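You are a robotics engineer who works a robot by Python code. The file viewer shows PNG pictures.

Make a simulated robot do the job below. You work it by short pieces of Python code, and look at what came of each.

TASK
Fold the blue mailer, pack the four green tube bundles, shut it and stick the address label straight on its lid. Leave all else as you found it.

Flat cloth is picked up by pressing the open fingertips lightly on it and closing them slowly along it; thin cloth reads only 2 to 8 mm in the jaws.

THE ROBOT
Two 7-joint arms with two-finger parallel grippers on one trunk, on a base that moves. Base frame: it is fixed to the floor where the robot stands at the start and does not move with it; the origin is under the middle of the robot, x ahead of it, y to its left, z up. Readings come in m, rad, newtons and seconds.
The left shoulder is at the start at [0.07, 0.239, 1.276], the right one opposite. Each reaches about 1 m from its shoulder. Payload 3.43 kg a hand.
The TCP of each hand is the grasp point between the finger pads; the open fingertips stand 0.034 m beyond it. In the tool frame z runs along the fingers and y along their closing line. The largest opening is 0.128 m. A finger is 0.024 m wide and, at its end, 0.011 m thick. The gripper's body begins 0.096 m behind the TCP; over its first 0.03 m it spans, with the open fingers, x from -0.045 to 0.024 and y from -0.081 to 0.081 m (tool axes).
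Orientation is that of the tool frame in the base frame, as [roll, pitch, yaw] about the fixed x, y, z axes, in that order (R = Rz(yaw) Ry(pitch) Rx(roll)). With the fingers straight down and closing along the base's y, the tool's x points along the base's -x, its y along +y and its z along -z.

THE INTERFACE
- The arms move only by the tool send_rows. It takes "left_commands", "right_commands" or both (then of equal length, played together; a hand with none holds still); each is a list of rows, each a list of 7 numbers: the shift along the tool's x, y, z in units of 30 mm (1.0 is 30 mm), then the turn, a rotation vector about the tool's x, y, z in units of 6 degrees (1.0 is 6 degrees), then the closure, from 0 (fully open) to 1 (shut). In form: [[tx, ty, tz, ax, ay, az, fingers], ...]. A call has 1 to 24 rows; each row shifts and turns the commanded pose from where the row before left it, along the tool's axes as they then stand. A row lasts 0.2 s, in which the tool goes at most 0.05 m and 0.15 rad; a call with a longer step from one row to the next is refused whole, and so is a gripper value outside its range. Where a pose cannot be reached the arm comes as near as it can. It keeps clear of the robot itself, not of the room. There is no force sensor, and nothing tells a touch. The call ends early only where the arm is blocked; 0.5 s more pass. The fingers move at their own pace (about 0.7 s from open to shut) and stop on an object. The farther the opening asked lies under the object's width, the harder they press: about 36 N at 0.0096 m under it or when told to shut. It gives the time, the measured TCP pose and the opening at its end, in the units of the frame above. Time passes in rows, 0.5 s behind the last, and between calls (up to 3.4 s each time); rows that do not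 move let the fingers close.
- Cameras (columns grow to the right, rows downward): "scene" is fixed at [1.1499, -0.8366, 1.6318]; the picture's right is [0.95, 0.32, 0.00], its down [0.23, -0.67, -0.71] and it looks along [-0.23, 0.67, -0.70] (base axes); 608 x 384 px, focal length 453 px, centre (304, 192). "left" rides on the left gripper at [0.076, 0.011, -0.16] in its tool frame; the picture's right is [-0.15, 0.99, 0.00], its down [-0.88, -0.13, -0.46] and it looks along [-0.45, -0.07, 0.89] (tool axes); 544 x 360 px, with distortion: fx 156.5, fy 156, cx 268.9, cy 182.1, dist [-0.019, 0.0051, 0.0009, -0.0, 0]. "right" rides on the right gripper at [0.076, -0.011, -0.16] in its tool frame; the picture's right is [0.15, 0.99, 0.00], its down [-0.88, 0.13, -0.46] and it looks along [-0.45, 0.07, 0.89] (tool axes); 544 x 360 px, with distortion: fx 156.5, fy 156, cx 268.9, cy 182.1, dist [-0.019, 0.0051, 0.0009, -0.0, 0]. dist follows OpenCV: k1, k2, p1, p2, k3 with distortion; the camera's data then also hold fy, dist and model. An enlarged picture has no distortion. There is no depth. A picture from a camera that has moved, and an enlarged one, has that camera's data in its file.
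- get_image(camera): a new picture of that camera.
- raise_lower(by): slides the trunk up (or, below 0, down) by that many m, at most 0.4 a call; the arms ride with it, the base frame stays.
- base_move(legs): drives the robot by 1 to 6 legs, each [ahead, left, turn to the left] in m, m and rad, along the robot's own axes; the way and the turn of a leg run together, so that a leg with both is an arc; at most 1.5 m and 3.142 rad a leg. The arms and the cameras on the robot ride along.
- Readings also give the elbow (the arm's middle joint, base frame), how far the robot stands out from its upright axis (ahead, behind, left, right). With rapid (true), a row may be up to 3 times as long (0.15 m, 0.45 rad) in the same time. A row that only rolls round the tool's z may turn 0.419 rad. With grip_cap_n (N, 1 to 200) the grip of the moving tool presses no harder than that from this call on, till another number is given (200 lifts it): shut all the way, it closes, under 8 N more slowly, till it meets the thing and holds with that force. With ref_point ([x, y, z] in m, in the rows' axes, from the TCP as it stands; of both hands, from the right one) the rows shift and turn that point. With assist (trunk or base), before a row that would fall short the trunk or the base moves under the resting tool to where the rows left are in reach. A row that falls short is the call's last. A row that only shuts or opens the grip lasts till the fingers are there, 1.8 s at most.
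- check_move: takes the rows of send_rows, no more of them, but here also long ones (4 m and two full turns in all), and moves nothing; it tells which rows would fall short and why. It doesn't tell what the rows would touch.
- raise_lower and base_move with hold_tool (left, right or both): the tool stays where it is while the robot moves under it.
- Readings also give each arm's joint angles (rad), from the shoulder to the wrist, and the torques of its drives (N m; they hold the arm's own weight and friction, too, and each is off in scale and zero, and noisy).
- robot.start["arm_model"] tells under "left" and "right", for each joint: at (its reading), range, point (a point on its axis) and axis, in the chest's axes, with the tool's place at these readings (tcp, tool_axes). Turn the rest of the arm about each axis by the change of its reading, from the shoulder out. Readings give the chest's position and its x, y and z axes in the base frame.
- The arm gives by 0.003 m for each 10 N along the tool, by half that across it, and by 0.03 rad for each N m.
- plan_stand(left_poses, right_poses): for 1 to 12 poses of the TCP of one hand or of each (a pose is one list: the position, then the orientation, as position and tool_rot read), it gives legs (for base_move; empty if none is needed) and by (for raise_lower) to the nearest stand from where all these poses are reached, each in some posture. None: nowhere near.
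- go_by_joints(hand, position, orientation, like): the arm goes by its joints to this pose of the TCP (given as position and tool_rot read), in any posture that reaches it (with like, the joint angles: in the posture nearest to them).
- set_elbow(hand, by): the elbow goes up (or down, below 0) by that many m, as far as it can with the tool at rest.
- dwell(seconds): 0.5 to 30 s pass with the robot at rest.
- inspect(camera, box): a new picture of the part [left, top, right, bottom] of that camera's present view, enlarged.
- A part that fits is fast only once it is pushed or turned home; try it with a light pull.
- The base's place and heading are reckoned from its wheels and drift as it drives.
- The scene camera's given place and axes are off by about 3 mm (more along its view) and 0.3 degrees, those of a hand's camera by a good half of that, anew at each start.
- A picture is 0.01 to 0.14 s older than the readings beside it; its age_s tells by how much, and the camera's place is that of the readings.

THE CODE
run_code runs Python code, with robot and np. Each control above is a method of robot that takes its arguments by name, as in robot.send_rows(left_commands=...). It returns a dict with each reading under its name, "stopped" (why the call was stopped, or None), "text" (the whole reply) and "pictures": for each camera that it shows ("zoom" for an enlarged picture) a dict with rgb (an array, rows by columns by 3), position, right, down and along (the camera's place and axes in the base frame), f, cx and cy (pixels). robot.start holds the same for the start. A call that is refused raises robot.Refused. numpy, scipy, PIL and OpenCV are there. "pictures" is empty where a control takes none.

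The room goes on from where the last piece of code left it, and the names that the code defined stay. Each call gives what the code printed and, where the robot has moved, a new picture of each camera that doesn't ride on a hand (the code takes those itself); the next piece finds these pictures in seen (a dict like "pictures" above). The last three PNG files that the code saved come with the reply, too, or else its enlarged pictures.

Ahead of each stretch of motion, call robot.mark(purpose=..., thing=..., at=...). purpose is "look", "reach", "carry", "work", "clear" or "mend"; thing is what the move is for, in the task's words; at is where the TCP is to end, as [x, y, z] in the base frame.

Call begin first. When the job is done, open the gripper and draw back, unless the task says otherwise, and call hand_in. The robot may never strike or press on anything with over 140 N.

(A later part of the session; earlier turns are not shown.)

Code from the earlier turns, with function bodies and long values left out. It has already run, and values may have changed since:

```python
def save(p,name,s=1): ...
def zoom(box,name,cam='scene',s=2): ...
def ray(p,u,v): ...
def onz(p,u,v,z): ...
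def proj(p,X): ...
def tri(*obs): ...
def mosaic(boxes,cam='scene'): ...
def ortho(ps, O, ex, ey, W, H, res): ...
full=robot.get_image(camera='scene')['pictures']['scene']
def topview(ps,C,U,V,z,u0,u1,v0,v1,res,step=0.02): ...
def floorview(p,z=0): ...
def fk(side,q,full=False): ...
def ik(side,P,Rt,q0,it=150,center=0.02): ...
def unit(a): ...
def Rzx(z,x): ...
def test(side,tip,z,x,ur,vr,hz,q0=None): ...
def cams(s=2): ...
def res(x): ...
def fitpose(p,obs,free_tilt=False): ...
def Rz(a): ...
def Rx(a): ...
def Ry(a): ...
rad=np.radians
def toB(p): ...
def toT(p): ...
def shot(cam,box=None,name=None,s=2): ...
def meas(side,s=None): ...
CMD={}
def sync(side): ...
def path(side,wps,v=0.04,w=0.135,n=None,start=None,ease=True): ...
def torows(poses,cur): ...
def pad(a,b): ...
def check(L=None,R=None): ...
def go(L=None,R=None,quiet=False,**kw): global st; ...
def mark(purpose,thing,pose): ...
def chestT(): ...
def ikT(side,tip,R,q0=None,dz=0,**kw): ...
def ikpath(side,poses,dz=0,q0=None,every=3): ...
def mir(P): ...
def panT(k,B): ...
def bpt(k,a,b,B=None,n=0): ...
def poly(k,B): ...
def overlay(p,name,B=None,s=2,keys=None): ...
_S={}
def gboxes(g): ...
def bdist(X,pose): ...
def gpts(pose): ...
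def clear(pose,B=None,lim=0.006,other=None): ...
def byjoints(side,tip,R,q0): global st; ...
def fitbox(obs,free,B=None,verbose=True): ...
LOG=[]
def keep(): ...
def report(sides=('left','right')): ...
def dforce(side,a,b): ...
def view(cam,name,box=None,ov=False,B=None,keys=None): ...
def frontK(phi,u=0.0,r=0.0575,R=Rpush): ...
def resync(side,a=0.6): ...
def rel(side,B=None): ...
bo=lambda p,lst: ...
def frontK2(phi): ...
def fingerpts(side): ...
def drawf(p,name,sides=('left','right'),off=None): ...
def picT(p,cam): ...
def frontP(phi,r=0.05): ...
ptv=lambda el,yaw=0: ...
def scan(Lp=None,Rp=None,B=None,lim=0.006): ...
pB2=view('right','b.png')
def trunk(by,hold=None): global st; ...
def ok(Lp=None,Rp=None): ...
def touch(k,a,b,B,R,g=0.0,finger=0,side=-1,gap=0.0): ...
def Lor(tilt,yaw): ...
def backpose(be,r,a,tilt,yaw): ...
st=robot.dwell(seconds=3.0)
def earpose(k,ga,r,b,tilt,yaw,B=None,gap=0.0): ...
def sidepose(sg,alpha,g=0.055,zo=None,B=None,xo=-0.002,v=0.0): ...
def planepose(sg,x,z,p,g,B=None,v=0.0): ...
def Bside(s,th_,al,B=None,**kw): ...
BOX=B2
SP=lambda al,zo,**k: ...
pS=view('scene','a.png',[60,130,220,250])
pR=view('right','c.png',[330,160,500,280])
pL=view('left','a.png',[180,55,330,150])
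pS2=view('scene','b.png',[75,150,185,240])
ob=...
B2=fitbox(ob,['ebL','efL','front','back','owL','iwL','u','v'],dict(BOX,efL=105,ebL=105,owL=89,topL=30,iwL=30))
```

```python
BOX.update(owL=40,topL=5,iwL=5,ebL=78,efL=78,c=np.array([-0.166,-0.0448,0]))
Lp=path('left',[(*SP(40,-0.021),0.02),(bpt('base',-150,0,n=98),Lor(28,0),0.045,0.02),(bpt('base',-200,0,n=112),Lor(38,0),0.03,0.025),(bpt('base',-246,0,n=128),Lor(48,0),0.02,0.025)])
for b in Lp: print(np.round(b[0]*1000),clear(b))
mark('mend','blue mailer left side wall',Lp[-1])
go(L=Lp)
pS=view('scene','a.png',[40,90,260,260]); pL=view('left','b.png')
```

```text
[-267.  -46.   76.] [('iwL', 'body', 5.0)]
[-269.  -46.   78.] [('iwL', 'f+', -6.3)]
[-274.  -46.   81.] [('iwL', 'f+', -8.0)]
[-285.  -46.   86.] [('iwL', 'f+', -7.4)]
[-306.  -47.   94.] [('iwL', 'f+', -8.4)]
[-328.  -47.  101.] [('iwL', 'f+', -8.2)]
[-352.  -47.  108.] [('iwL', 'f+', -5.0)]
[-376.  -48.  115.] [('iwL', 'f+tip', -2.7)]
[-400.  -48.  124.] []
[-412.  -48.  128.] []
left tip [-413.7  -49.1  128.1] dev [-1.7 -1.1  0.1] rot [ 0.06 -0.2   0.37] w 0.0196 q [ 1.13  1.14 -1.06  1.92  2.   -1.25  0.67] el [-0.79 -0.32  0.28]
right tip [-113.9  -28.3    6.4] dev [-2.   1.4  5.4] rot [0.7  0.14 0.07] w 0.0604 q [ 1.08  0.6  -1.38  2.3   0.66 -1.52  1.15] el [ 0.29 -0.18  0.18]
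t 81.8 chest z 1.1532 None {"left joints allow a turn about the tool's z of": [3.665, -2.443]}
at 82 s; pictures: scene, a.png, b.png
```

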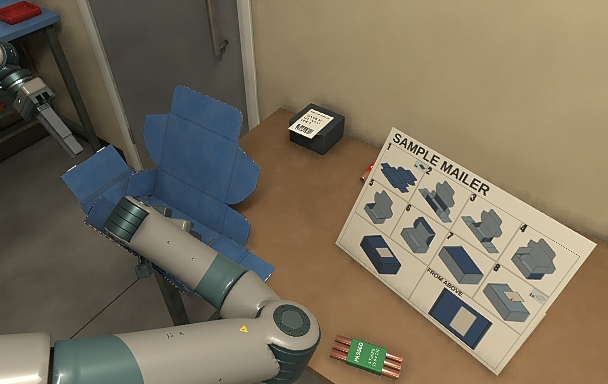

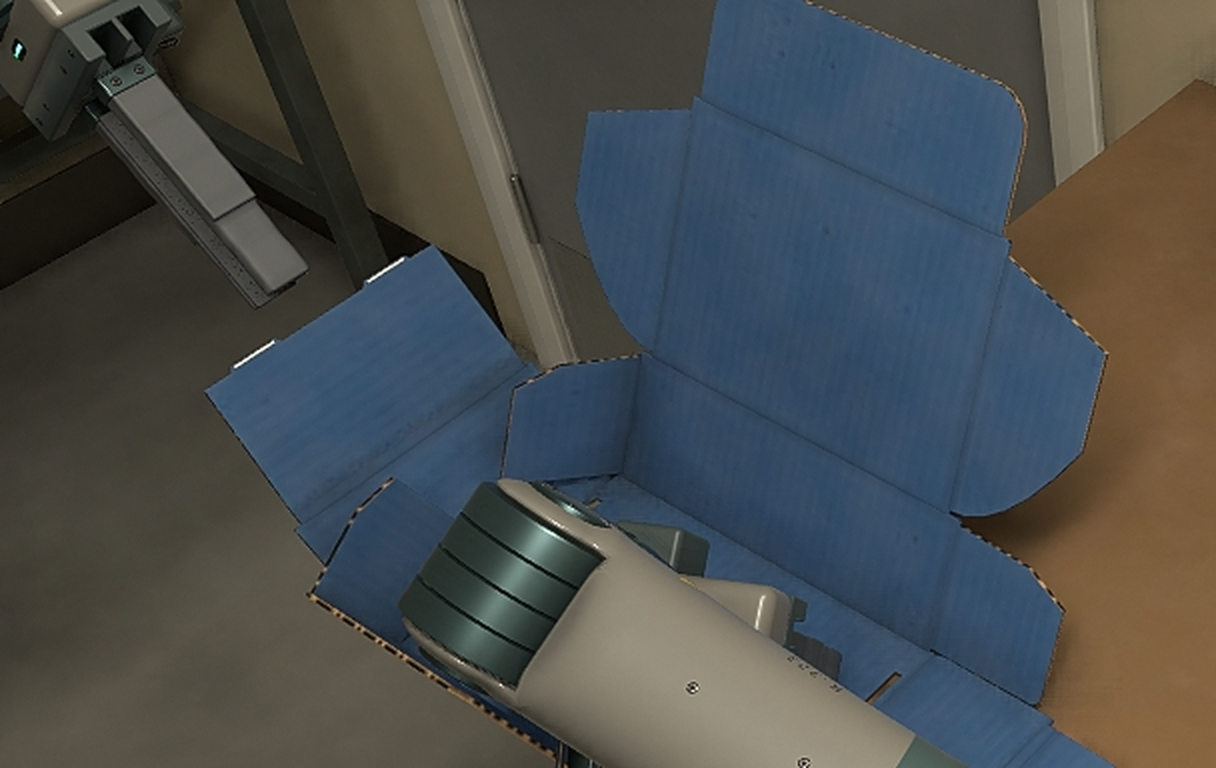

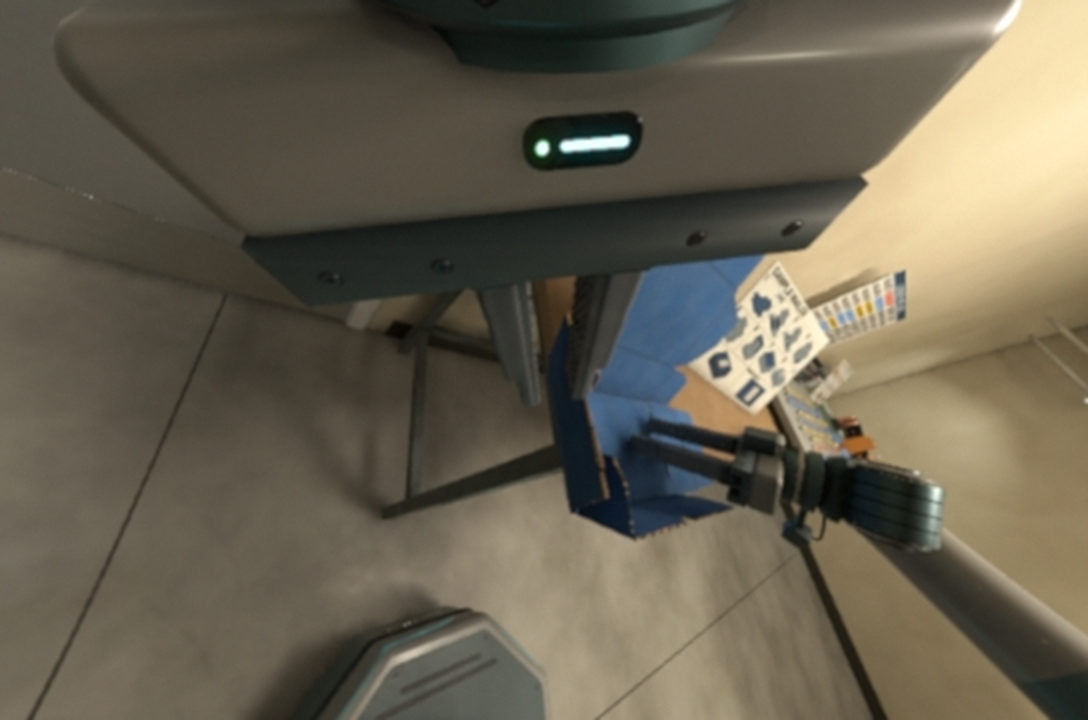

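```python
BOX=fitbox([(pS,'ebL',-187,136,514,389),(pS,'lid',107,301,1010,241),(pS,'lid',-107,301,696,97),(pS,'back',-115,153,642,353),(pS,'lid',107,154,953,514),(pS,'base',114.5,77,931,650),(pS,'base',111.3,55,899,674),(pS,'efL',-187,-136,391,479),(pS,'front',-115,-154,309,596),(pS,'iwL',-278.5,70,435,245),(pS,'iwL',-278.5,-71,205,392),(pS,'owL',-196.5,-77.5,296,529),(pS,'ebR',187,136,1065,610)],['ebL','efL','ebR','front','back','lid','owL','iwL','u','v','yaw'])
fullT=picT(full,'scene')
# card corners: scene picture at the start, right camera picture pB2 (upright, 2x)
for n,a,b in(('bl',(335,243),(604,331)),('br',(497,375),(975,427))): print(n,*tri((fullT,*a),(pB2,b[0]/2,b[1]/2)),onz(fullT,*a,-0.002))
for n,a,b in(('tl',(393,126),(866,243)),('tr',(598,243),(912,249))): print(n,*tri((fullT,*a),(pL,b[0]/2,b[1]/2)))
pz=view('left','a.png',[90,140,215,240])
```

```text
{'ebL': 75.6, 'efL': 73.1, 'ebR': 0.8, 'front': 67.0, 'back': 62.5, 'lid': -0.3, 'owL': 48.4, 'iwL': 7.9, 'u': -164.6, 'v': -45.4, 'yaw': 0.7} res [0.1 0.5 1.2 0.8 1.5 1.  0.6 0.4 0.8 0.9 0.3 1.  0.1]
bl [0.1878 0.1528 0.0077] [0.0025, 0.0025] [ 0.182   0.1621 -0.002 ]
br [0.5884 0.0606 0.0091] [0.0004, 0.0004] [ 0.5895  0.0676 -0.002 ]
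tl [0.2414 0.23   0.3609] [0.0367, 0.0367]
tr [0.558  0.2254 0.4064] [0.1307, 0.1307]
at 82 s; pictures: a.png
```

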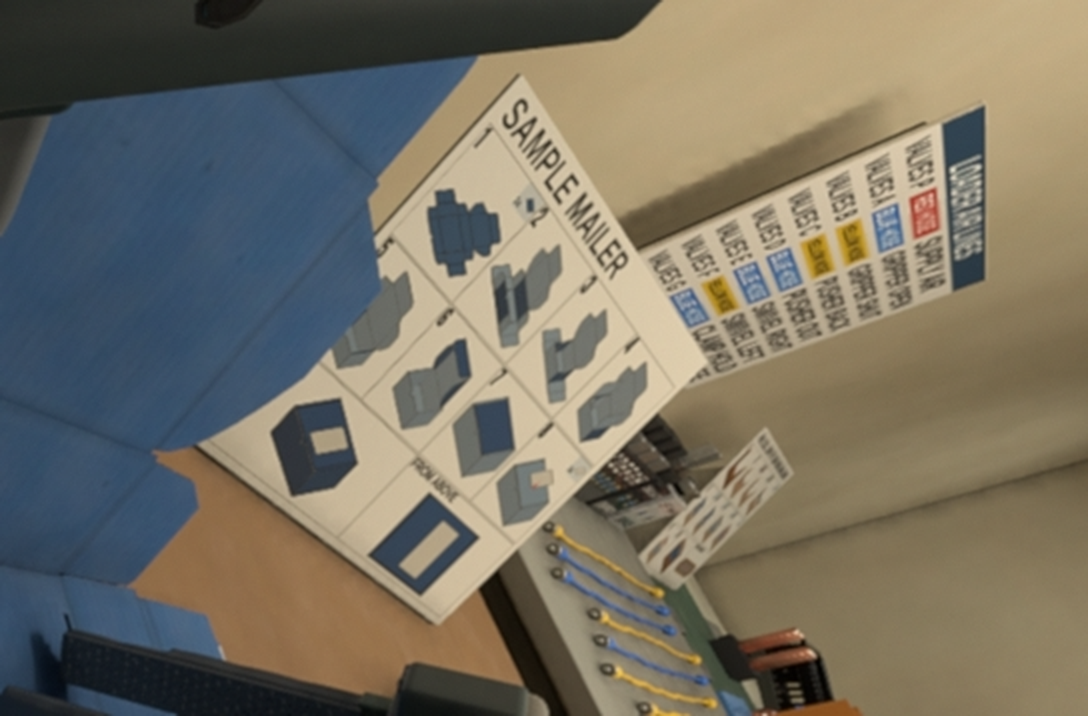

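```python
CARD={}
for n,a,b in(('tl',(393,126),(521,74)),('tr',(598,243),(708,362)),('br',(497,375),(437,624))): CARD[n],e=tri((fullT,*a),(pz,b[0]/2,b[1]/2)); print(n,CARD[n],e)
CARD['bl']=np.array([0.184,0.159,0.0])
CARDP=np.array([CARD['bl']+a*(CARD['br']-CARD['bl'])+b*(CARD['tl']-CARD['bl']) for a in np.linspace(0,1,60) for b in np.linspace(0,1,45)])
def snug(pose,k,B,side=-1,gap=0.002):
    """shift the pose along panel k's normal until the hand just touches that face"""
    Rk,t=panT(k,B); X=_S[k]@Rk.T+t; n=Rk[:,2]*side; s=0.03
    for i in range(40):
        d=min(bdist(X,[pose[0]+s*n,pose[1],pose[2]]).values())-gap
        if abs(d)<2e-4: break
        s-=d
        if s<-0.02: return pose
    return [pose[0]+s*n,pose[1],pose[2]]
def Rside(el,lean):  # pointing down and to the left, fingers closing along v, camera on the right; lean>0: hand leans to the back
    return Rx(-rad(lean))@Rzx([-np.cos(rad(el)),0,-np.sin(rad(el))],[np.sin(rad(el)),0,-np.cos(rad(el))])
def earR(k,ga,r,b,el,lean,gap=0.002):
    fb=1 if k[1]=='b' else -1; R=Rside(el,lean); B=dict(BOX,**{k:ga})
    return snug([touch(k,115+r,fb*(76.5+b),B,R),R,0.0],k,B,gap=gap)
kb=[(0,50,28,52,22),(22,50,28,54,18),(45,50,27,56,12),(68,50,25,58,6),(90,50,23,60,0),(112,51,22,60,-5),(132,52,22,60,-9),(153,53,22,60,-12)]
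kf=[(-7,50,28,52,-20),(20,50,28,54,-16),(45,50,27,56,-11),(68,50,25,58,-5),(90,50,23,60,0),(112,51,22,60,4),(132,52,22,60,6),(153,53,22,60,6)]
holdL=[bpt('base',-30,-12)+[0,0,-0.0045],Rzx([0,0.1,-1],[0,-1,0]),0.07]
EB=[earR('ebR',*k) for k in kb]; EF=[earR('efR',*k) for k in kf]
for nm,ks,E in(('ebR',kb,EB),('efR',kf,EF)):
    for k,b in zip(ks,E):
        B=dict(BOX,**{'ebR':75,nm:k[0]}); print(k[0],np.round(b[0]*1000),clear(b,B,other=holdL),round(min(bdist(CARDP,b).values()),3),ikT('right',b[0],b[1])[1:3])
print(clear(holdL))
```

```text
tl [0.2197 0.3036 0.2617] [0.0002, 0.0002]
tr [0.6243 0.206  0.264 ] [0.0004, 0.0004]
br [0.5887 0.0621 0.0052] [0.001, 0.001]
0 [-1. 66. 14.] [('ebR', 'f+', 2.1), ('table', np.float64(5.4))] 0.058 (np.float64(4.273252709104268e-16), np.float64(0.4579928807465681))
22 [ 3. 45. 25.] [('ebR', 'f+', 2.1)] 0.083 (np.float64(4.447101080209511e-16), np.float64(0.530194848863522))
45 [-3. 25. 35.] [('ebR', 'f+tip', 2.1)] 0.12 (np.float64(3.6060431041592365e-16), np.float64(0.6266854186622388))
68 [-18.   8.  41.] [('ebR', 'f+tip', 2.2)] 0.162 (np.float64(4.1950720440057595e-16), np.float64(0.7171912380568735))
90 [-38.  -1.  43.] [('ebR', 'f+tip', 2.0)] 0.196 (np.float64(3.3362980882354604e-16), np.float64(0.6597295791997244))
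112 [-57.  -4.  44.] [('ebR', 'f-tip', 2.1)] 0.213 (np.float64(3.745378085554017e-16), np.float64(0.5770762364035638))
132 [-75.   0.  41.] [('ebR', 'f-tip', 2.0)] 0.222 (np.float64(3.100782036537643e-16), np.float64(0.5388476251854764))
153 [-93.  12.  35.] [('ebR', 'f-tip', 2.0)] 0.223 (np.float64(4.73498385835835e-16), np.float64(0.5457821262458378))
-7 [  -1. -158.   14.] [('efR', 'f-', 2.2)] 0.306 (np.float64(2.5343889861722296e-16), np.float64(0.0484304891555154))
20 [   5. -131.   26.] [('efR', 'f-', 2.1)] 0.282 (np.float64(3.211078522376164e-16), np.float64(0.1290379584676824))
45 [  -2. -109.   34.] [('efR', 'f-tip', 2.1)] 0.263 (np.float64(2.326568203311808e-16), np.float64(0.21459263339376244))
68 [-17. -92.  39.] [('efR', 'f-tip', 2.1)] 0.25 (np.float64(6.405147572557962e-16), np.float64(0.3105727575012116))
90 [-37. -83.  41.] [('efR', 'f+tip', 2.0)] 0.247 (np.float64(3.0159336135481553e-16), np.float64(0.3866790248233518))
112 [-55. -81.  41.] [('efR', 'f+tip', 2.1)] 0.249 (np.float64(7.333301216718901e-16), np.float64(0.44495531635442775))
132 [-73. -85.  39.] [('efR', 'f+tip', 2.0)] 0.259 (np.float64(3.962758184263267e-16), np.float64(0.45824705716624026))
153 [-90. -97.  34.] [('efR', 'f+tip', 2.1)] 0.275 (np.float64(4.1091013731556396e-16), np.float64(0.4241626146316664))
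[('base', 'f+tip', -4.9), ('table', np.float64(-3.7))]
at 82 s; pictures: none, as the robot has not moved
```

```python
resync('left',0.5)
kb[0]=(0,50,35,52,22); kf[0]=(-7,50,35,54,-14); kf[1]=(20,50,31,55,-13)
EB=[earR('ebR',*k) for k in kb]; EF=[earR('efR',*k) for k in kf]
Rp=path('right',[(CMD['right'][0]+[0.003,-0.008,0.03],None,0.055,0.03),([-0.07,-0.04,0.085],Rzx([-0.42,0.35,-0.84],[0.6,-0.6,-0.5]),0.03),([0.035,0.0,0.085],Rside(56,0),0.0),([0.058,0.06,0.04],Rside(53,17),0.0),([0.035,0.082,0.024],EB[0][1],0,0.03),(EB[0][0]+[0,0.007,0],EB[0][1],0,0.02)])
Lp=path('left',[([-0.405,-0.052,0.165],Lor(58,0),0.04),([-0.29,-0.057,0.165],Lor(78,0),0.06),(holdL[0]+[-0.006,-0.005,0.08],holdL[1],0.07),(holdL[0]+[0,0,0.016],holdL[1],0.07,0.025),(holdL[0],holdL[1],0.07,0.008)])
print(len(Lp),len(Rp)); scan(Lp,Rp); print(min(min(bdist(CARDP,b).values()) for b in Rp)); print(ok(Lp,Rp+EB))
```

```text
14 16
11 L [('base', 'f+tip', 3.8), ('table', np.float64(5.7))] R []
12 L [('base', 'f+tip', -3.5), ('table', np.float64(-2.3))] R []
13 L [('base', 'f+tip', -4.9), ('table', np.float64(-3.7))] R []
14 L [('base', 'f+tip', -4.9), ('table', np.float64(-3.7))] R []
15 L [('base', 'f+tip', -4.9), ('table', np.float64(-3.7))] R []
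0.03255405515435272
True
at 82 s; pictures: scene
```

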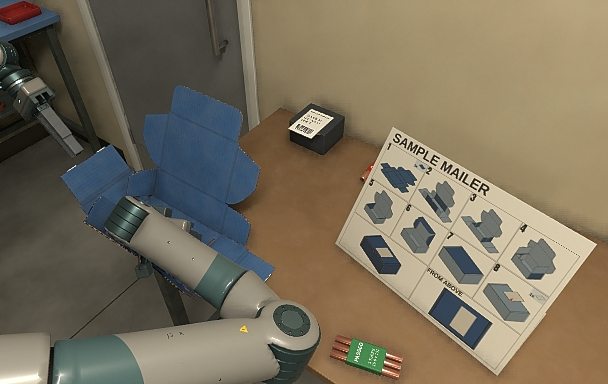

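```python
kb[0]=(0,50,35,55,16); kb[1]=(22,50,30,56,14); EB=[earR('ebR',*k) for k in kb]
Rp=path('right',[(CMD['right'][0]+[0.003,-0.008,0.03],None,0.055,0.03),([-0.07,-0.04,0.085],Rzx([-0.42,0.35,-0.84],[0.6,-0.6,-0.5]),0.03),([0.035,0.0,0.085],Rside(58,0),0.0),([0.056,0.06,0.042],Rside(57,11),0.0),([0.033,EB[0][0][1]+0.012,0.026],EB[0][1],0,0.03),(EB[0][0]+[0,0.007,0],EB[0][1],0,0.02)])
bad=scan(None,Rp); print(min(min(bdist(CARDP,b).values()) for b in Rp))
if bad==0 and ok(Lp,Rp):
    mark('reach','blue mailer right back ear',Rp[-1]); go(L=Lp,R=Rp)
    pL=view('left','a.png',ov=True); pR=view('right','b.png',ov=True)
```

```text
0.04944122060264349
left tip [-191.7  -56.1    1.8] dev [2.7 1.7 6.3] rot [ 0.19 -0.09 -0.1 ] w 0.0695 q [ 1.36  0.36 -1.54  1.97  1.27 -1.61  1.6 ] el [-0.53 -0.11  0.26]
right tip [-0.9 80.2 19.1] dev [ 0.2  1.1 -0.1] rot [ 0.02  0.06 -0.22] w 0.0 q [ 1.25  0.65 -1.29  1.24  1.96 -1.45 -0.96] el [ 0.31 -0.16  0.24]
t 86.2 chest z 1.1529 None {"left joints allow a turn about the tool's z of": [4.712, -1.571], "right joints allow a turn about the tool's z of": [4.363, -2.094]}
at 86 s; pictures: scene, a.png, b.png
```

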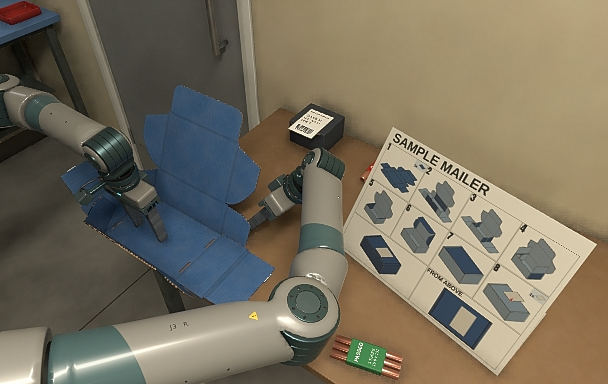

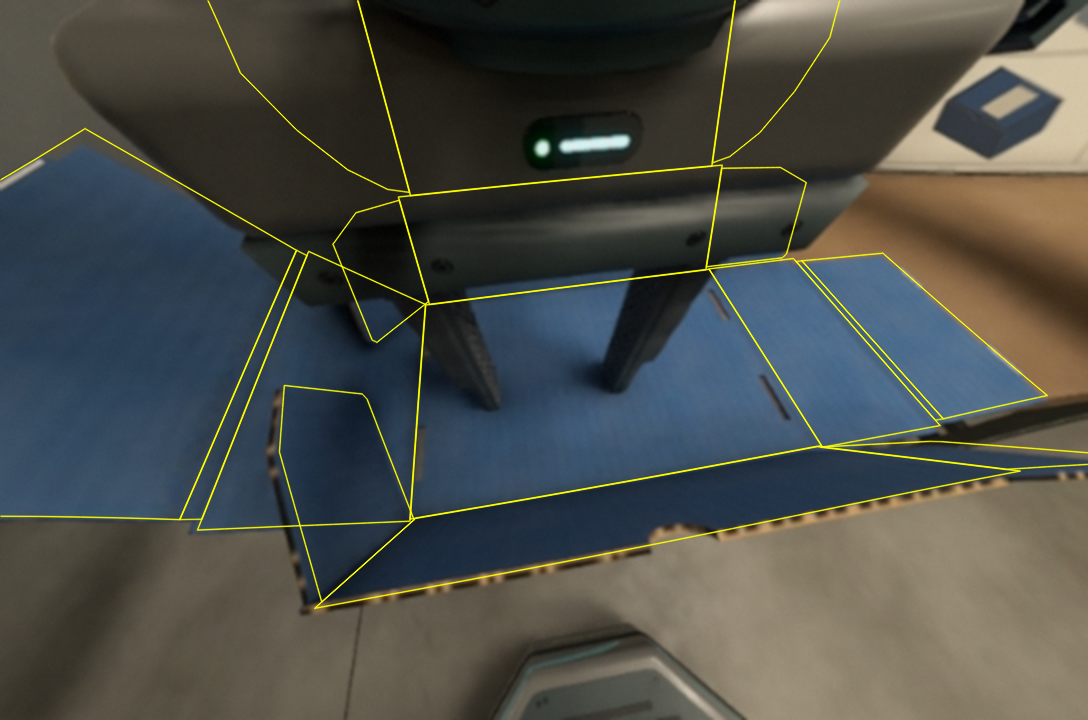

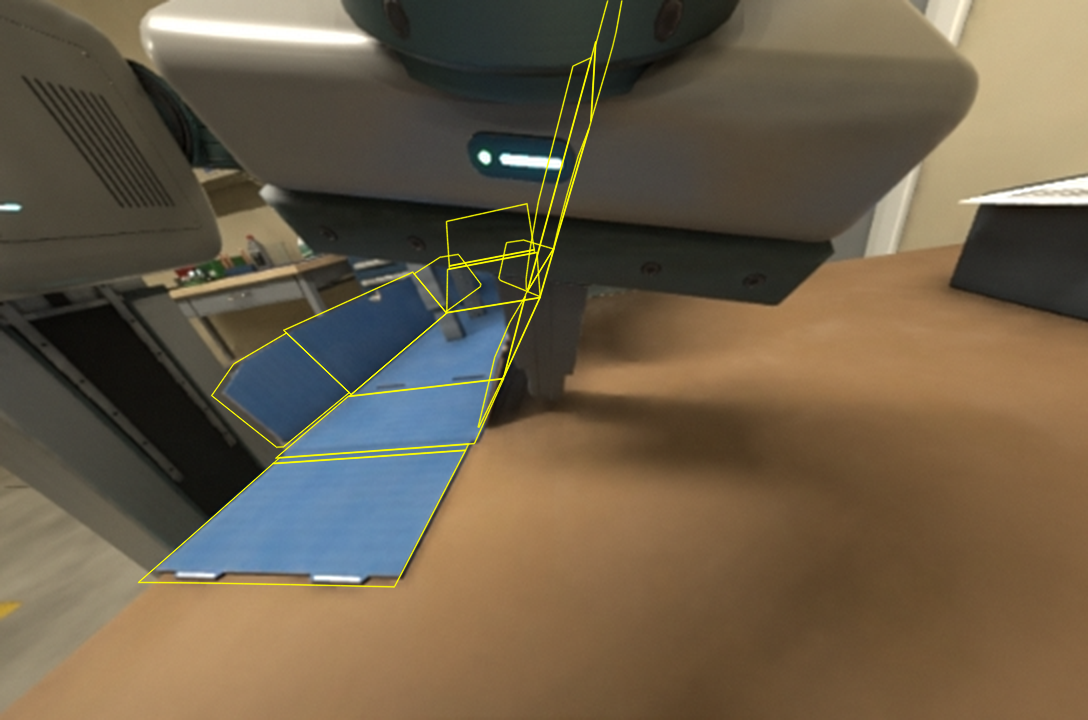

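```python
BOX['efR']=-3
kb[-1]=(160,54,22,60,-13); kf[-1]=(160,54,22,60,7)
EB=[earR('ebR',*k) for k in kb]; EF=[earR('efR',*k) for k in kf]
R1=path('right',[(*b,0.02) for b in EB[1:]])
R2=path('right',[(*earR('ebR',120,53,22,60,-7),0.028),(*earR('ebR',80,56,24,60,-3,gap=0.006),0.03),([0.02,-0.07,0.042],Rside(57,-8),0),([0.048,-0.135,0.032],Rside(55,-12),0),([0.03,EF[0][0][1]-0.012,0.025],EF[0][1],0,0.025),(EF[0][0]+[0,-0.004,0],EF[0][1],0,0.02)],start=R1[-1])
R3=path('right',[(*b,0.02) for b in EF[1:]],start=R2[-1])
R4=path('right',[(*earR('efR',120,53,22,60,4),0.028),(*earR('efR',78,56,26,61,0,gap=0.006),0.03)],start=R3[-1])
scan(None,R2,dict(BOX,ebR=78)); print(len(R1),len(R2),len(R3),len(R4))
if ok(None,R1+R2) :
    mark('work','blue mailer right back ear',R1[-1]); go(R=R1+[R1[-1]]+R2,quiet=True)
    mark('work','blue mailer right front ear',R3[-1])
    if ok(None,R3+R4): go(R=R3+[R3[-1]]+R4)
    pL=view('left','a.png'); pR=view('right','b.png'); pS=view('scene','c.png',[130,150,290,310])
```

```text
1 L [] R [('ebR', 'f-', -6.5)]
2 L [] R [('ebR', 'f+tip', -5.3)]
10 12 10 4
left tip [-192.3  -55.7    1.8] dev [2.2 2.1 6.3] rot [ 0.36 -0.03  0.14] w 0.0694 q [ 1.36  0.36 -1.55  1.97  1.26 -1.6   1.59] el [-0.53 -0.11  0.27]
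right tip [-18.7 -83.4  43.2] dev [ 0.4  0.  -0.6] rot [-0.03  0.05  0.05] w 0.0 q [ 1.2   0.96 -1.31  2.14  1.58 -1.18 -0.46] el [ 0.41 -0.25  0.26]
t 95.0 chest z 1.156 None {"right joints allow a turn about the tool's z of": [3.316, -2.443]}
at 95 s; pictures: scene, a.png, b.png, c.png
```

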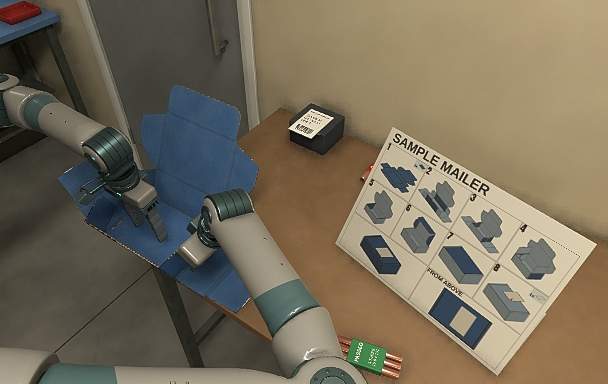

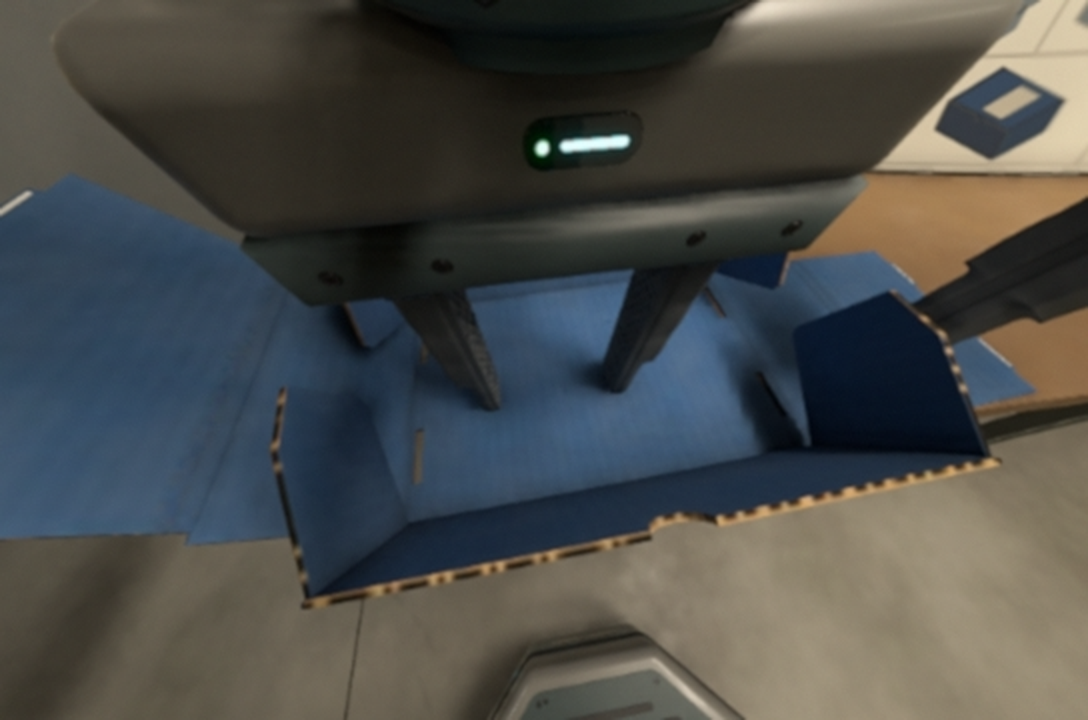

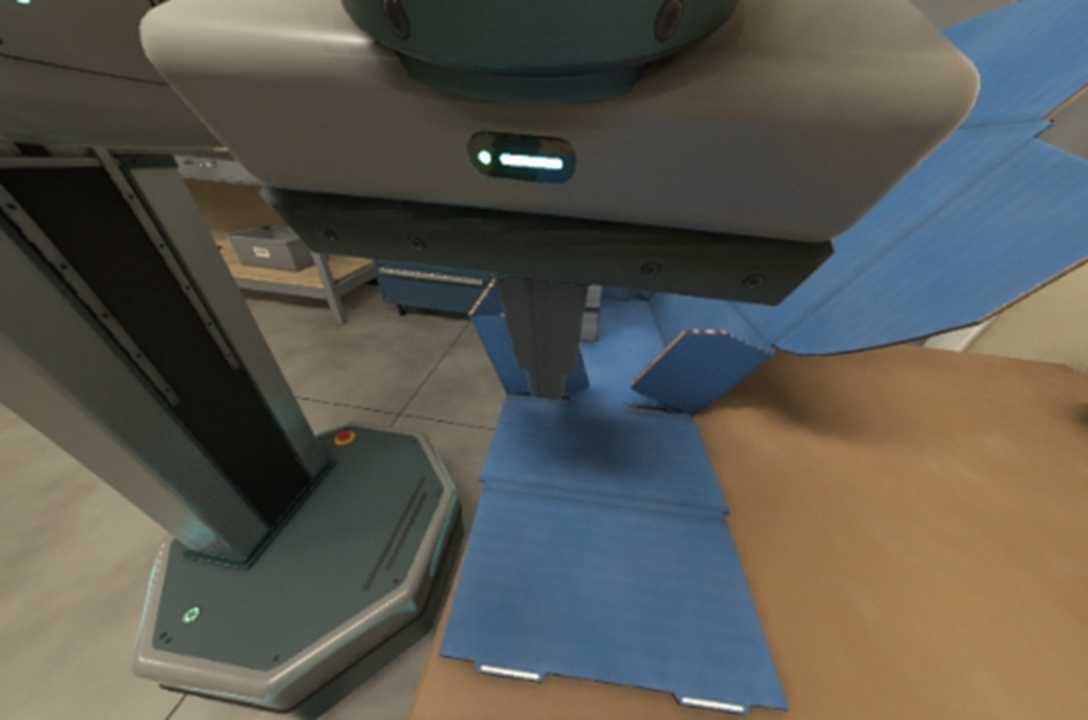

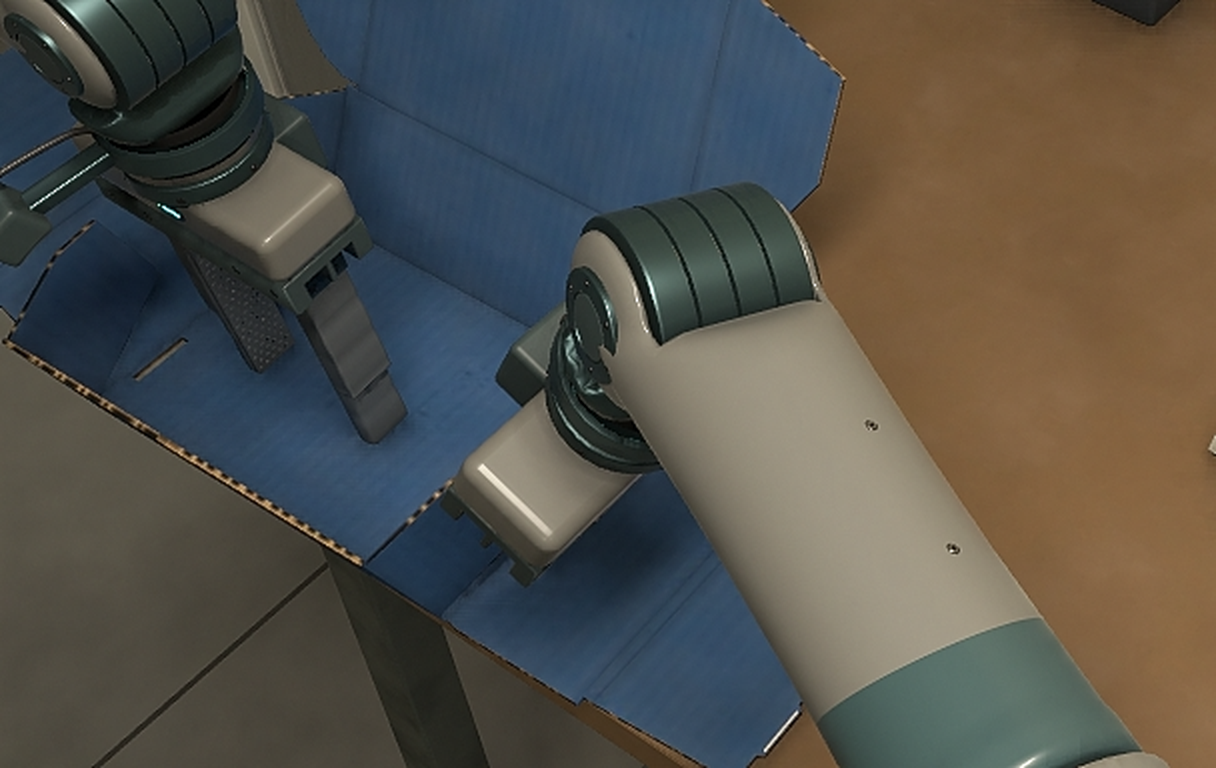

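```python
ob=[(pS,'base',-112,-25,185,340),(pS,'base',-112,-56,136,379),(pS,'front',-115,-154,6,343),(pS,'front',115,-154,364,561),(pS,'base',196.5,-78,581,705),(pS,'flR',176,270,845,79),(pS,'flR',176,219,822,183),(pS,'efL',-187,-136,93,221),(pS,'lid',-107,154,355,86),
(pR,'base',278.5,-71,441,655),(pR,'base',278.5,70,788,709),(pR,'base',196.5,77,729,514),(pR,'base',196.5,-78,479,481),(pR,'ebR',187,136,686,330),(pR,'ebR',162,148,726,332),(pR,'ebR',187,82,632,386),(pR,'back',115,153,774,349),
(pL,'efR',187,-136,893,291),(pL,'efR',187,-82,796,326),(pL,'efR',162,-148,944,338),(pL,'front',115,-154,1000,461),(pL,'front',-115,-154,302,606),(pL,'base',278.5,70,875,252),(pL,'base',278.5,-71,1035,392),(pL,'base',-112,-56,418,484),(pL,'base',-112,-25,420,429),(pL,'owL',-196.5,-77.5,185,545),(pL,'iwL',-278.5,70,72,174),(pL,'ebL',-187,82,364,347),(pL,'ebR',187,82,781,285)]
BOX=fitbox(ob,['u','v','yaw','front','back','ebR','efR','efL','ebL','owL','iwL','lid'],dict(BOX,ebR=80,efR=80))
overlay(pR,'a.png')
```

```text
{'u': -169.7, 'v': -44.8, 'yaw': 1.7, 'front': 68.9, 'back': 63.6, 'ebR': 77.8, 'efR': 80.6, 'efL': 76.6, 'ebL': 75.5, 'owL': 36.8, 'iwL': 17.0, 'lid': -2.6} res [2.1 1.9 4.7 4.1 4.8 1.5 2.4 1.2 0.7 3.8 4.2 1.1 0.9 0.7 0.1 0.9 1.6 1.8 0.7 2.6 2.  0.3 1.1 1.  1.6 0.3 0.6 0.1 0.6 0.2]
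at 95 s; pictures: a.png
```

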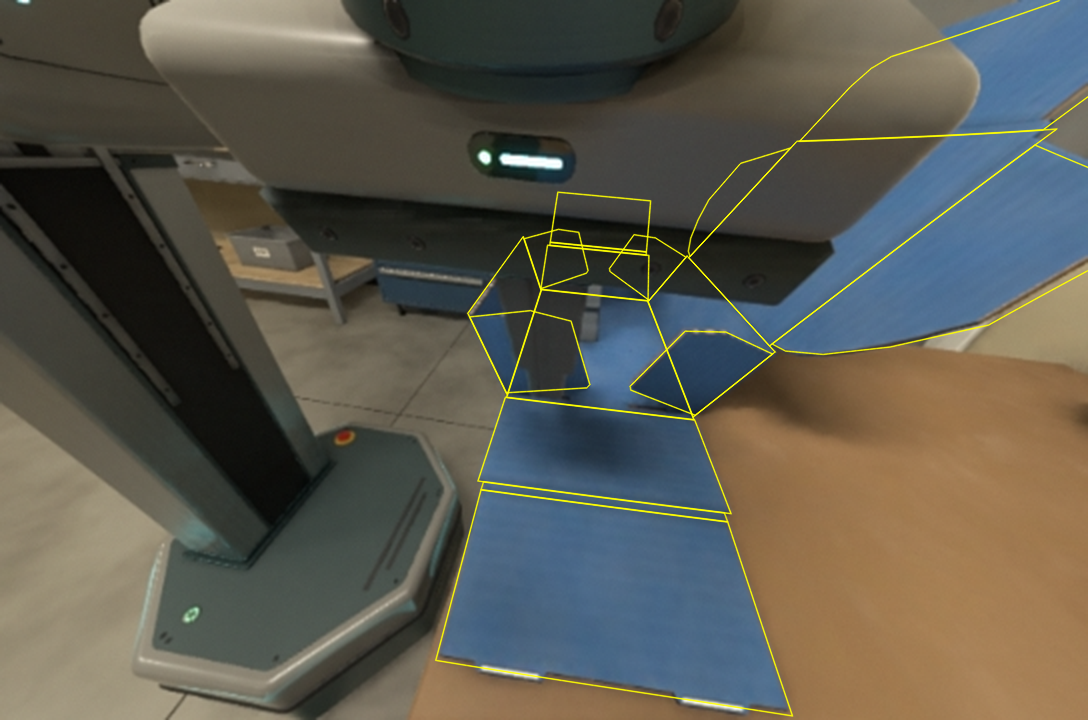

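```python
resync('right',0.5)
Rb=Rz(rad(BOX['yaw'])); Rv=Rb@Rzx([0,0,-1],[1,0,0])
def earpress(db,df):
    B=dict(BOX,back=90-db,front=90-df)
    a=Rb.T@(bpt('ebR',175,141.8,B)-BOX['c']); b=Rb.T@(bpt('efR',175,-141.8,B)-BOX['c'])
    g=a[1]-b[1]-0.02
    return [BOX['c']+Rb@np.array([(a[0]+b[0])/2,(a[1]+b[1])/2,max(a[2],b[2])-0.0012]),Rv,g],B,a,b
for d in [(26.4,21),(21,21),(16,16),(12,12),(8,8),(4,4),(0,0)]:
    ps,B,a,b=earpress(*d); print(d,np.round(a*1000,1),np.round(b*1000,1),round(ps[2]*1000,1),clear(ps,B,other=CMD['left']))
e0=earpress(26.4,21)[0]
Rp=path('right',[([-0.012,-0.065,0.075],Rside(72,0),0.03),(e0[0]+[0.008,-0.003,0.022],Rb@Rside(86,0),e0[2]),(e0[0]+[0,0,0.008],Rv,e0[2],0.012)])
if scan(None,Rp,lim=0.004)==0 and ok(None,Rp):
    mark('reach','blue mailer right ears',e0); go(R=Rp)
    pR=view('right','a.png',[190,110,350,215]); overlay(pR,'b.png',keys=['ebR','efR','base']); pL=view('left','c.png')
```

```text
(26.4, 21) [127.7  53.   84.6] [124.8 -44.6  82.2] 77.6 [('ebR', 'f-tip', -1.2), ('efR', 'f+tip', 1.1)]
(21, 21) [127.7  45.2  82. ] [124.8 -44.6  82.2] 69.8 [('ebR', 'f-tip', -0.9), ('efR', 'f+tip', -1.1)]
(16, 16) [127.7  38.1  78.9] [124.8 -37.6  79.1] 55.7 [('ebR', 'f-tip', -0.9), ('efR', 'f+tip', -1.1)]
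(12, 12) [127.7  32.7  76.1] [124.8 -32.2  76.2] 44.9 [('ebR', 'f-tip', -0.9), ('efR', 'f+tip', -1.0), ('hand', 'motor', 29.6)]
(8, 8) [127.7  27.5  72.8] [124.8 -27.   72.9] 34.5 [('ebR', 'f-tip', -0.9), ('efR', 'f+tip', -1.0), ('hand', 'motor', 27.7)]
(4, 4) [127.7  22.6  69.2] [124.8 -22.   69.3] 24.6 [('ebR', 'f-tip', -0.9), ('efR', 'f+tip', -1.0), ('hand', 'motor', 25.8)]
(0, 0) [127.7  17.9  65.3] [124.8 -17.3  65.3] 15.2 [('lid', 'body', 0.6), ('tuck', 'body', 2.0), ('ebR', 'f-tip', -0.9), ('efR', 'f+tip', -0.9), ('flR', 'body', 0.7), ('hand', 'motor', 24.3)]
left tip [-192.2  -55.8    1.8] dev [2.2 2.  6.3] rot [ 0.36 -0.03  0.14] w 0.0694 q [ 1.36  0.36 -1.55  1.97  1.26 -1.6   1.6 ] el [-0.53 -0.11  0.27]
right tip [-44.4 -35.3  90.3] dev [-0.8  1.5 -1.1] rot [ 0.21 -0.22 -0.27] w 0.0779 q [ 1.5   0.58 -1.45  1.97  1.54 -1.67 -0.21] el [ 0.28 -0.14  0.33]
t 97.0 chest z 1.1563 None {"right joints allow a turn about the tool's z of": [3.142, -2.793]}
at 97 s; pictures: scene, a.png, b.png, c.png
```

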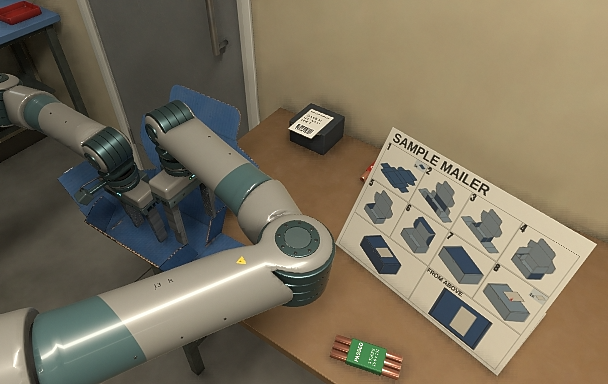

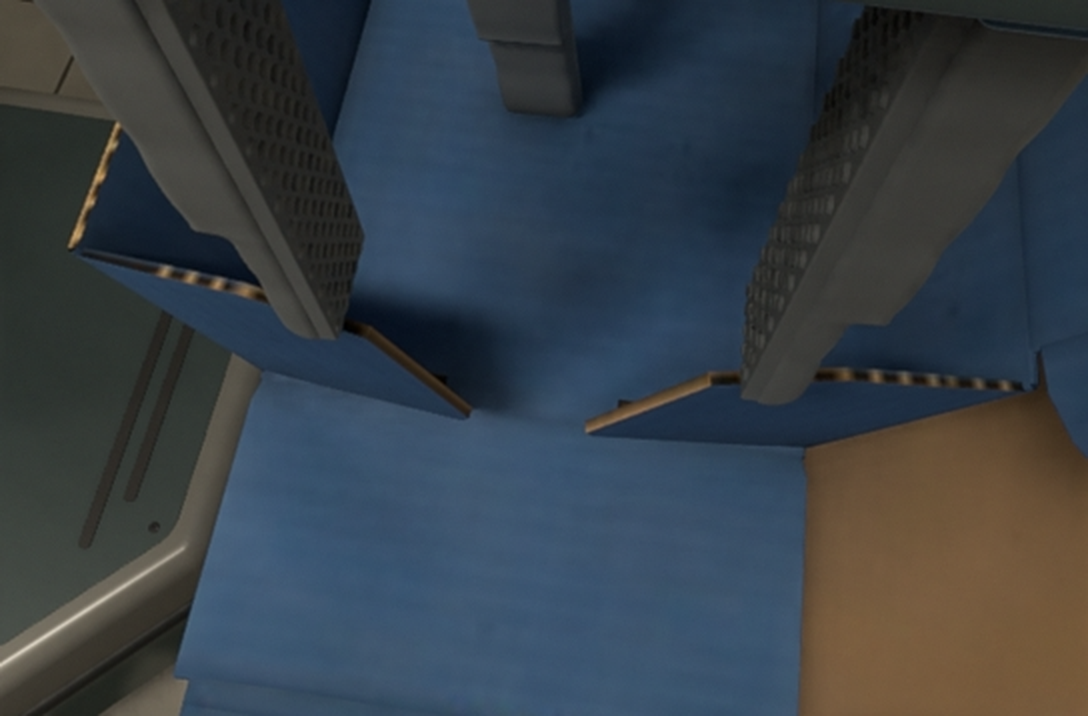

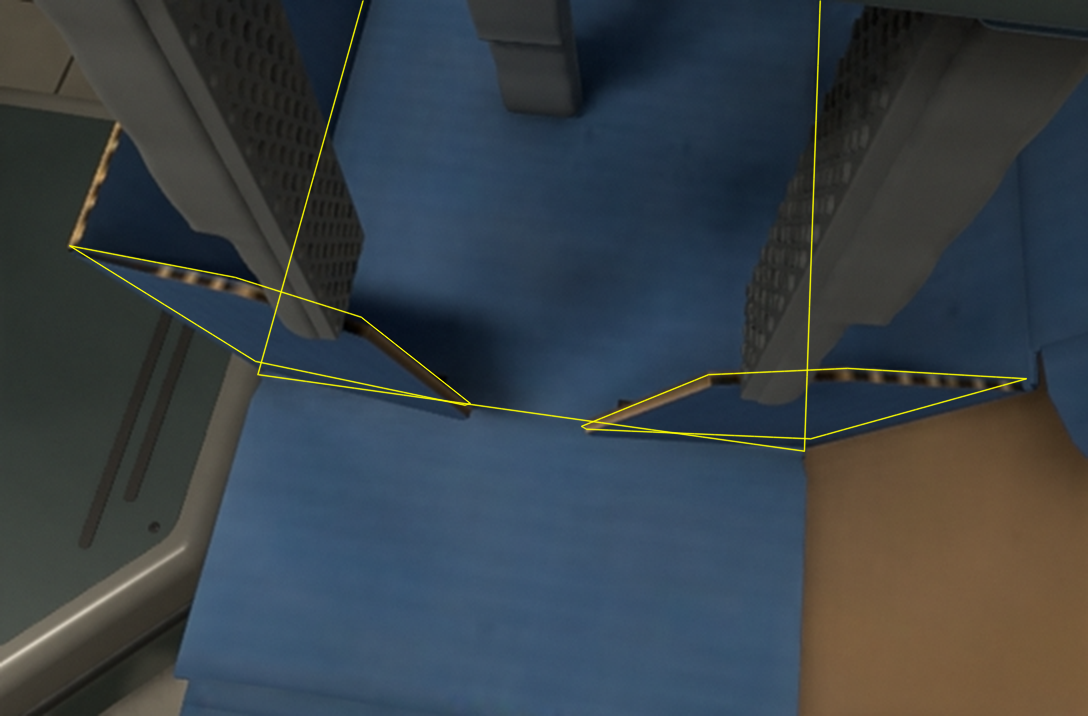

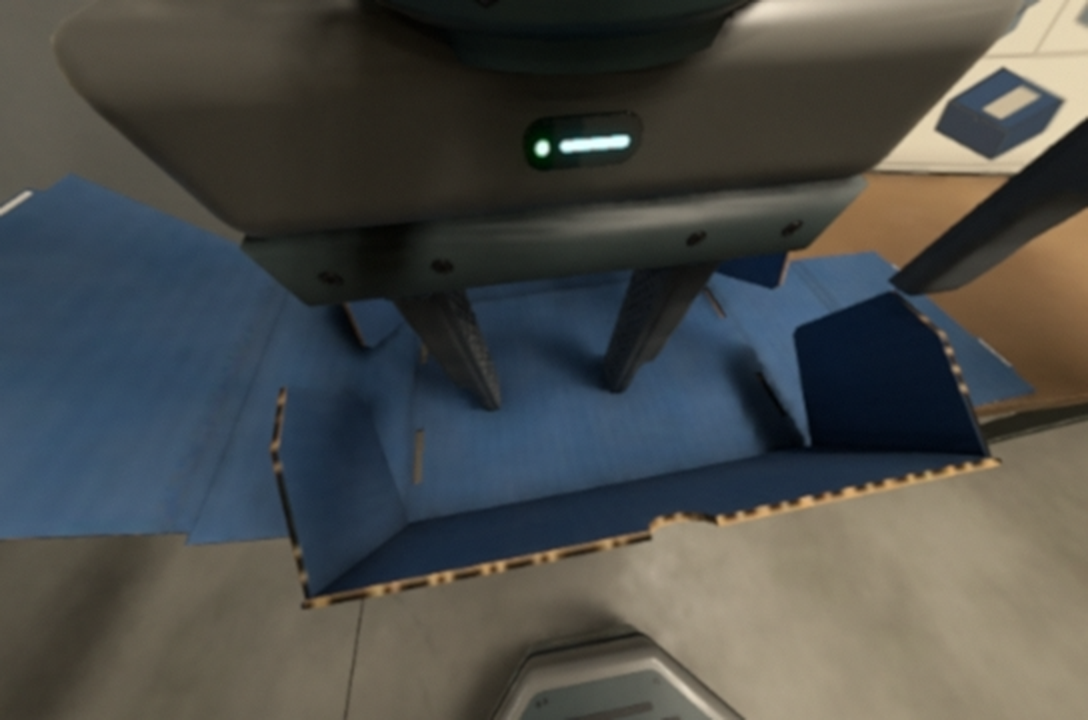

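```python
def ep(db,df,dz=-0.0008):
    ps=earpress(db,df)[0]; return [ps[0]+Rb@[0.001,0,0]+[0,0,dz],ps[1],ps[2]+0.004]
e0=ep(26.4,21); e0[2]=CMD['right'][2]
Rp=[[e0[0]+[0,0,0.003],Rv,e0[2]],e0]+[ep(d,min(d,21)) for d in (21,18,15,12)]
mark('work','blue mailer right ears',ep(-1,-1))
go(R=Rp)
pR=view('right','a.png',[190,110,350,215]); pL=view('left','c.png')
```

```text
left tip [-192.2  -55.8    1.8] dev [2.2 2.  6.3] rot [ 0.42 -0.03  0.14] w 0.0694 q [ 1.36  0.36 -1.55  1.97  1.26 -1.6   1.6 ] el [-0.53 -0.11  0.27]
right tip [-44.  -37.8  78.8] dev [-1.5  2.9  4.6] rot [ 0.38 -0.16 -0.27] w 0.0484 q [ 1.48  0.59 -1.47  1.98  1.52 -1.65 -0.21] el [ 0.28 -0.14  0.33]
t 98.7 chest z 1.1586 None {"right joints allow a turn about the tool's z of": [3.142, -2.793]}
at 99 s; pictures: scene, a.png, c.png
```

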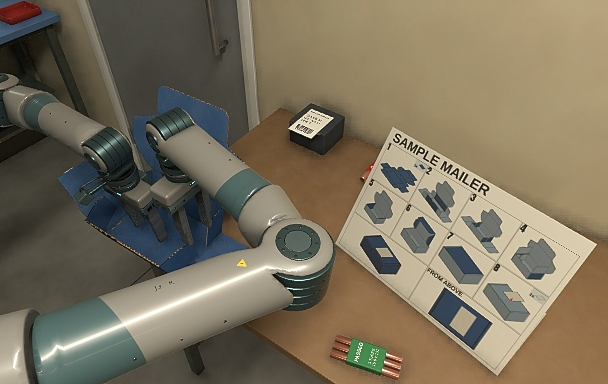

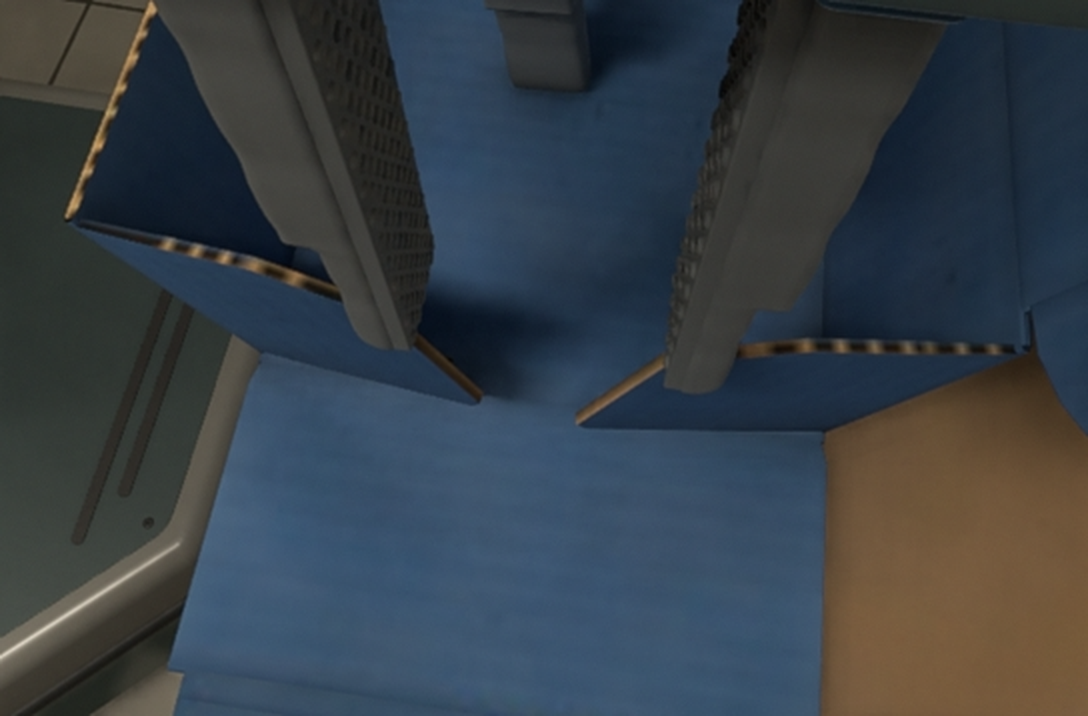

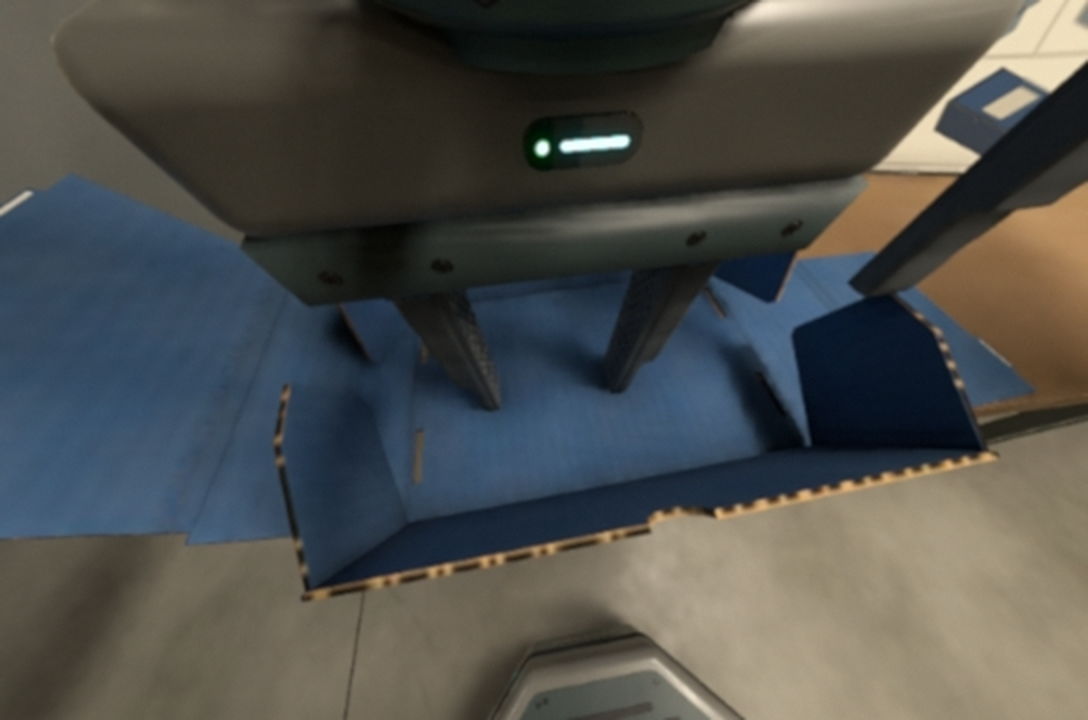

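```python
ob=[(pR,'base',196.5,-78,168,670),(pR,'base',118,77,824,433),(pR,'base',118,-77.5,262,354),(pR,'ebR',187,82,578,420),(pR,'back',115,153,1026,349),(pR,'ebR',162,148,800,345),(pR,'efR',187,-82,481,398),(pR,'front',115,-154,69,217),(pL,'front',115,-154,997,456),(pL,'front',-115,-154,302,599),(pL,'efR',187,-82,793,333),(pL,'ebR',187,82,773,303),(pL,'base',278.5,70,875,252),(pL,'base',-112,-56,418,484)]
B2=fitbox(ob,['u','v','yaw','front','back','ebR','efR'])
print(dforce('right',LOG[-2],LOG[-1]))
t,R=meas('right'); print('finger centre',Rb.T@(t-B2['c']),'half',st['right_grip_width']/2)
for k,s in(('ebR',1),('efR',-1)): print([np.round(Rb.T@(bpt(k,a,s*b,B2)-B2['c'])*1000,1) for a,b in((162,148),(187,136),(187,82))])
a=view('left','a.png',[60,170,160,240]); b=view('scene','b.png',[165,195,235,260]); c=view('right','c.png',[225,140,320,200])
```

```text
{'u': -169.4, 'v': -43.9, 'yaw': 1.7, 'front': 70.4, 'back': 73.5, 'ebR': 77.5, 'efR': 79.0} res [1.1 3.5 3.8 1.8 5.2 2.8 1.1 4.6 4.1 2.6 5.2 2.  1.4 2.5]
(array([-3.252 , -2.081 , -8.8866]), array([-4.06, -2.37, -3.76,  0.65,  0.73,  0.36,  0.16]))
finger centre [0.1255 0.0023 0.0788] half 0.0242
[array([125.2,  52.8,  81.6]), array([130.6,  26. ,  77. ]), array([130.5,  10.6,  25.3])]
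[array([124. , -57. ,  82.8]), array([128.8, -29.9,  79.7]), array([128.8, -11.8,  28.9])]
at 99 s; pictures: a.png, b.png, c.png
```

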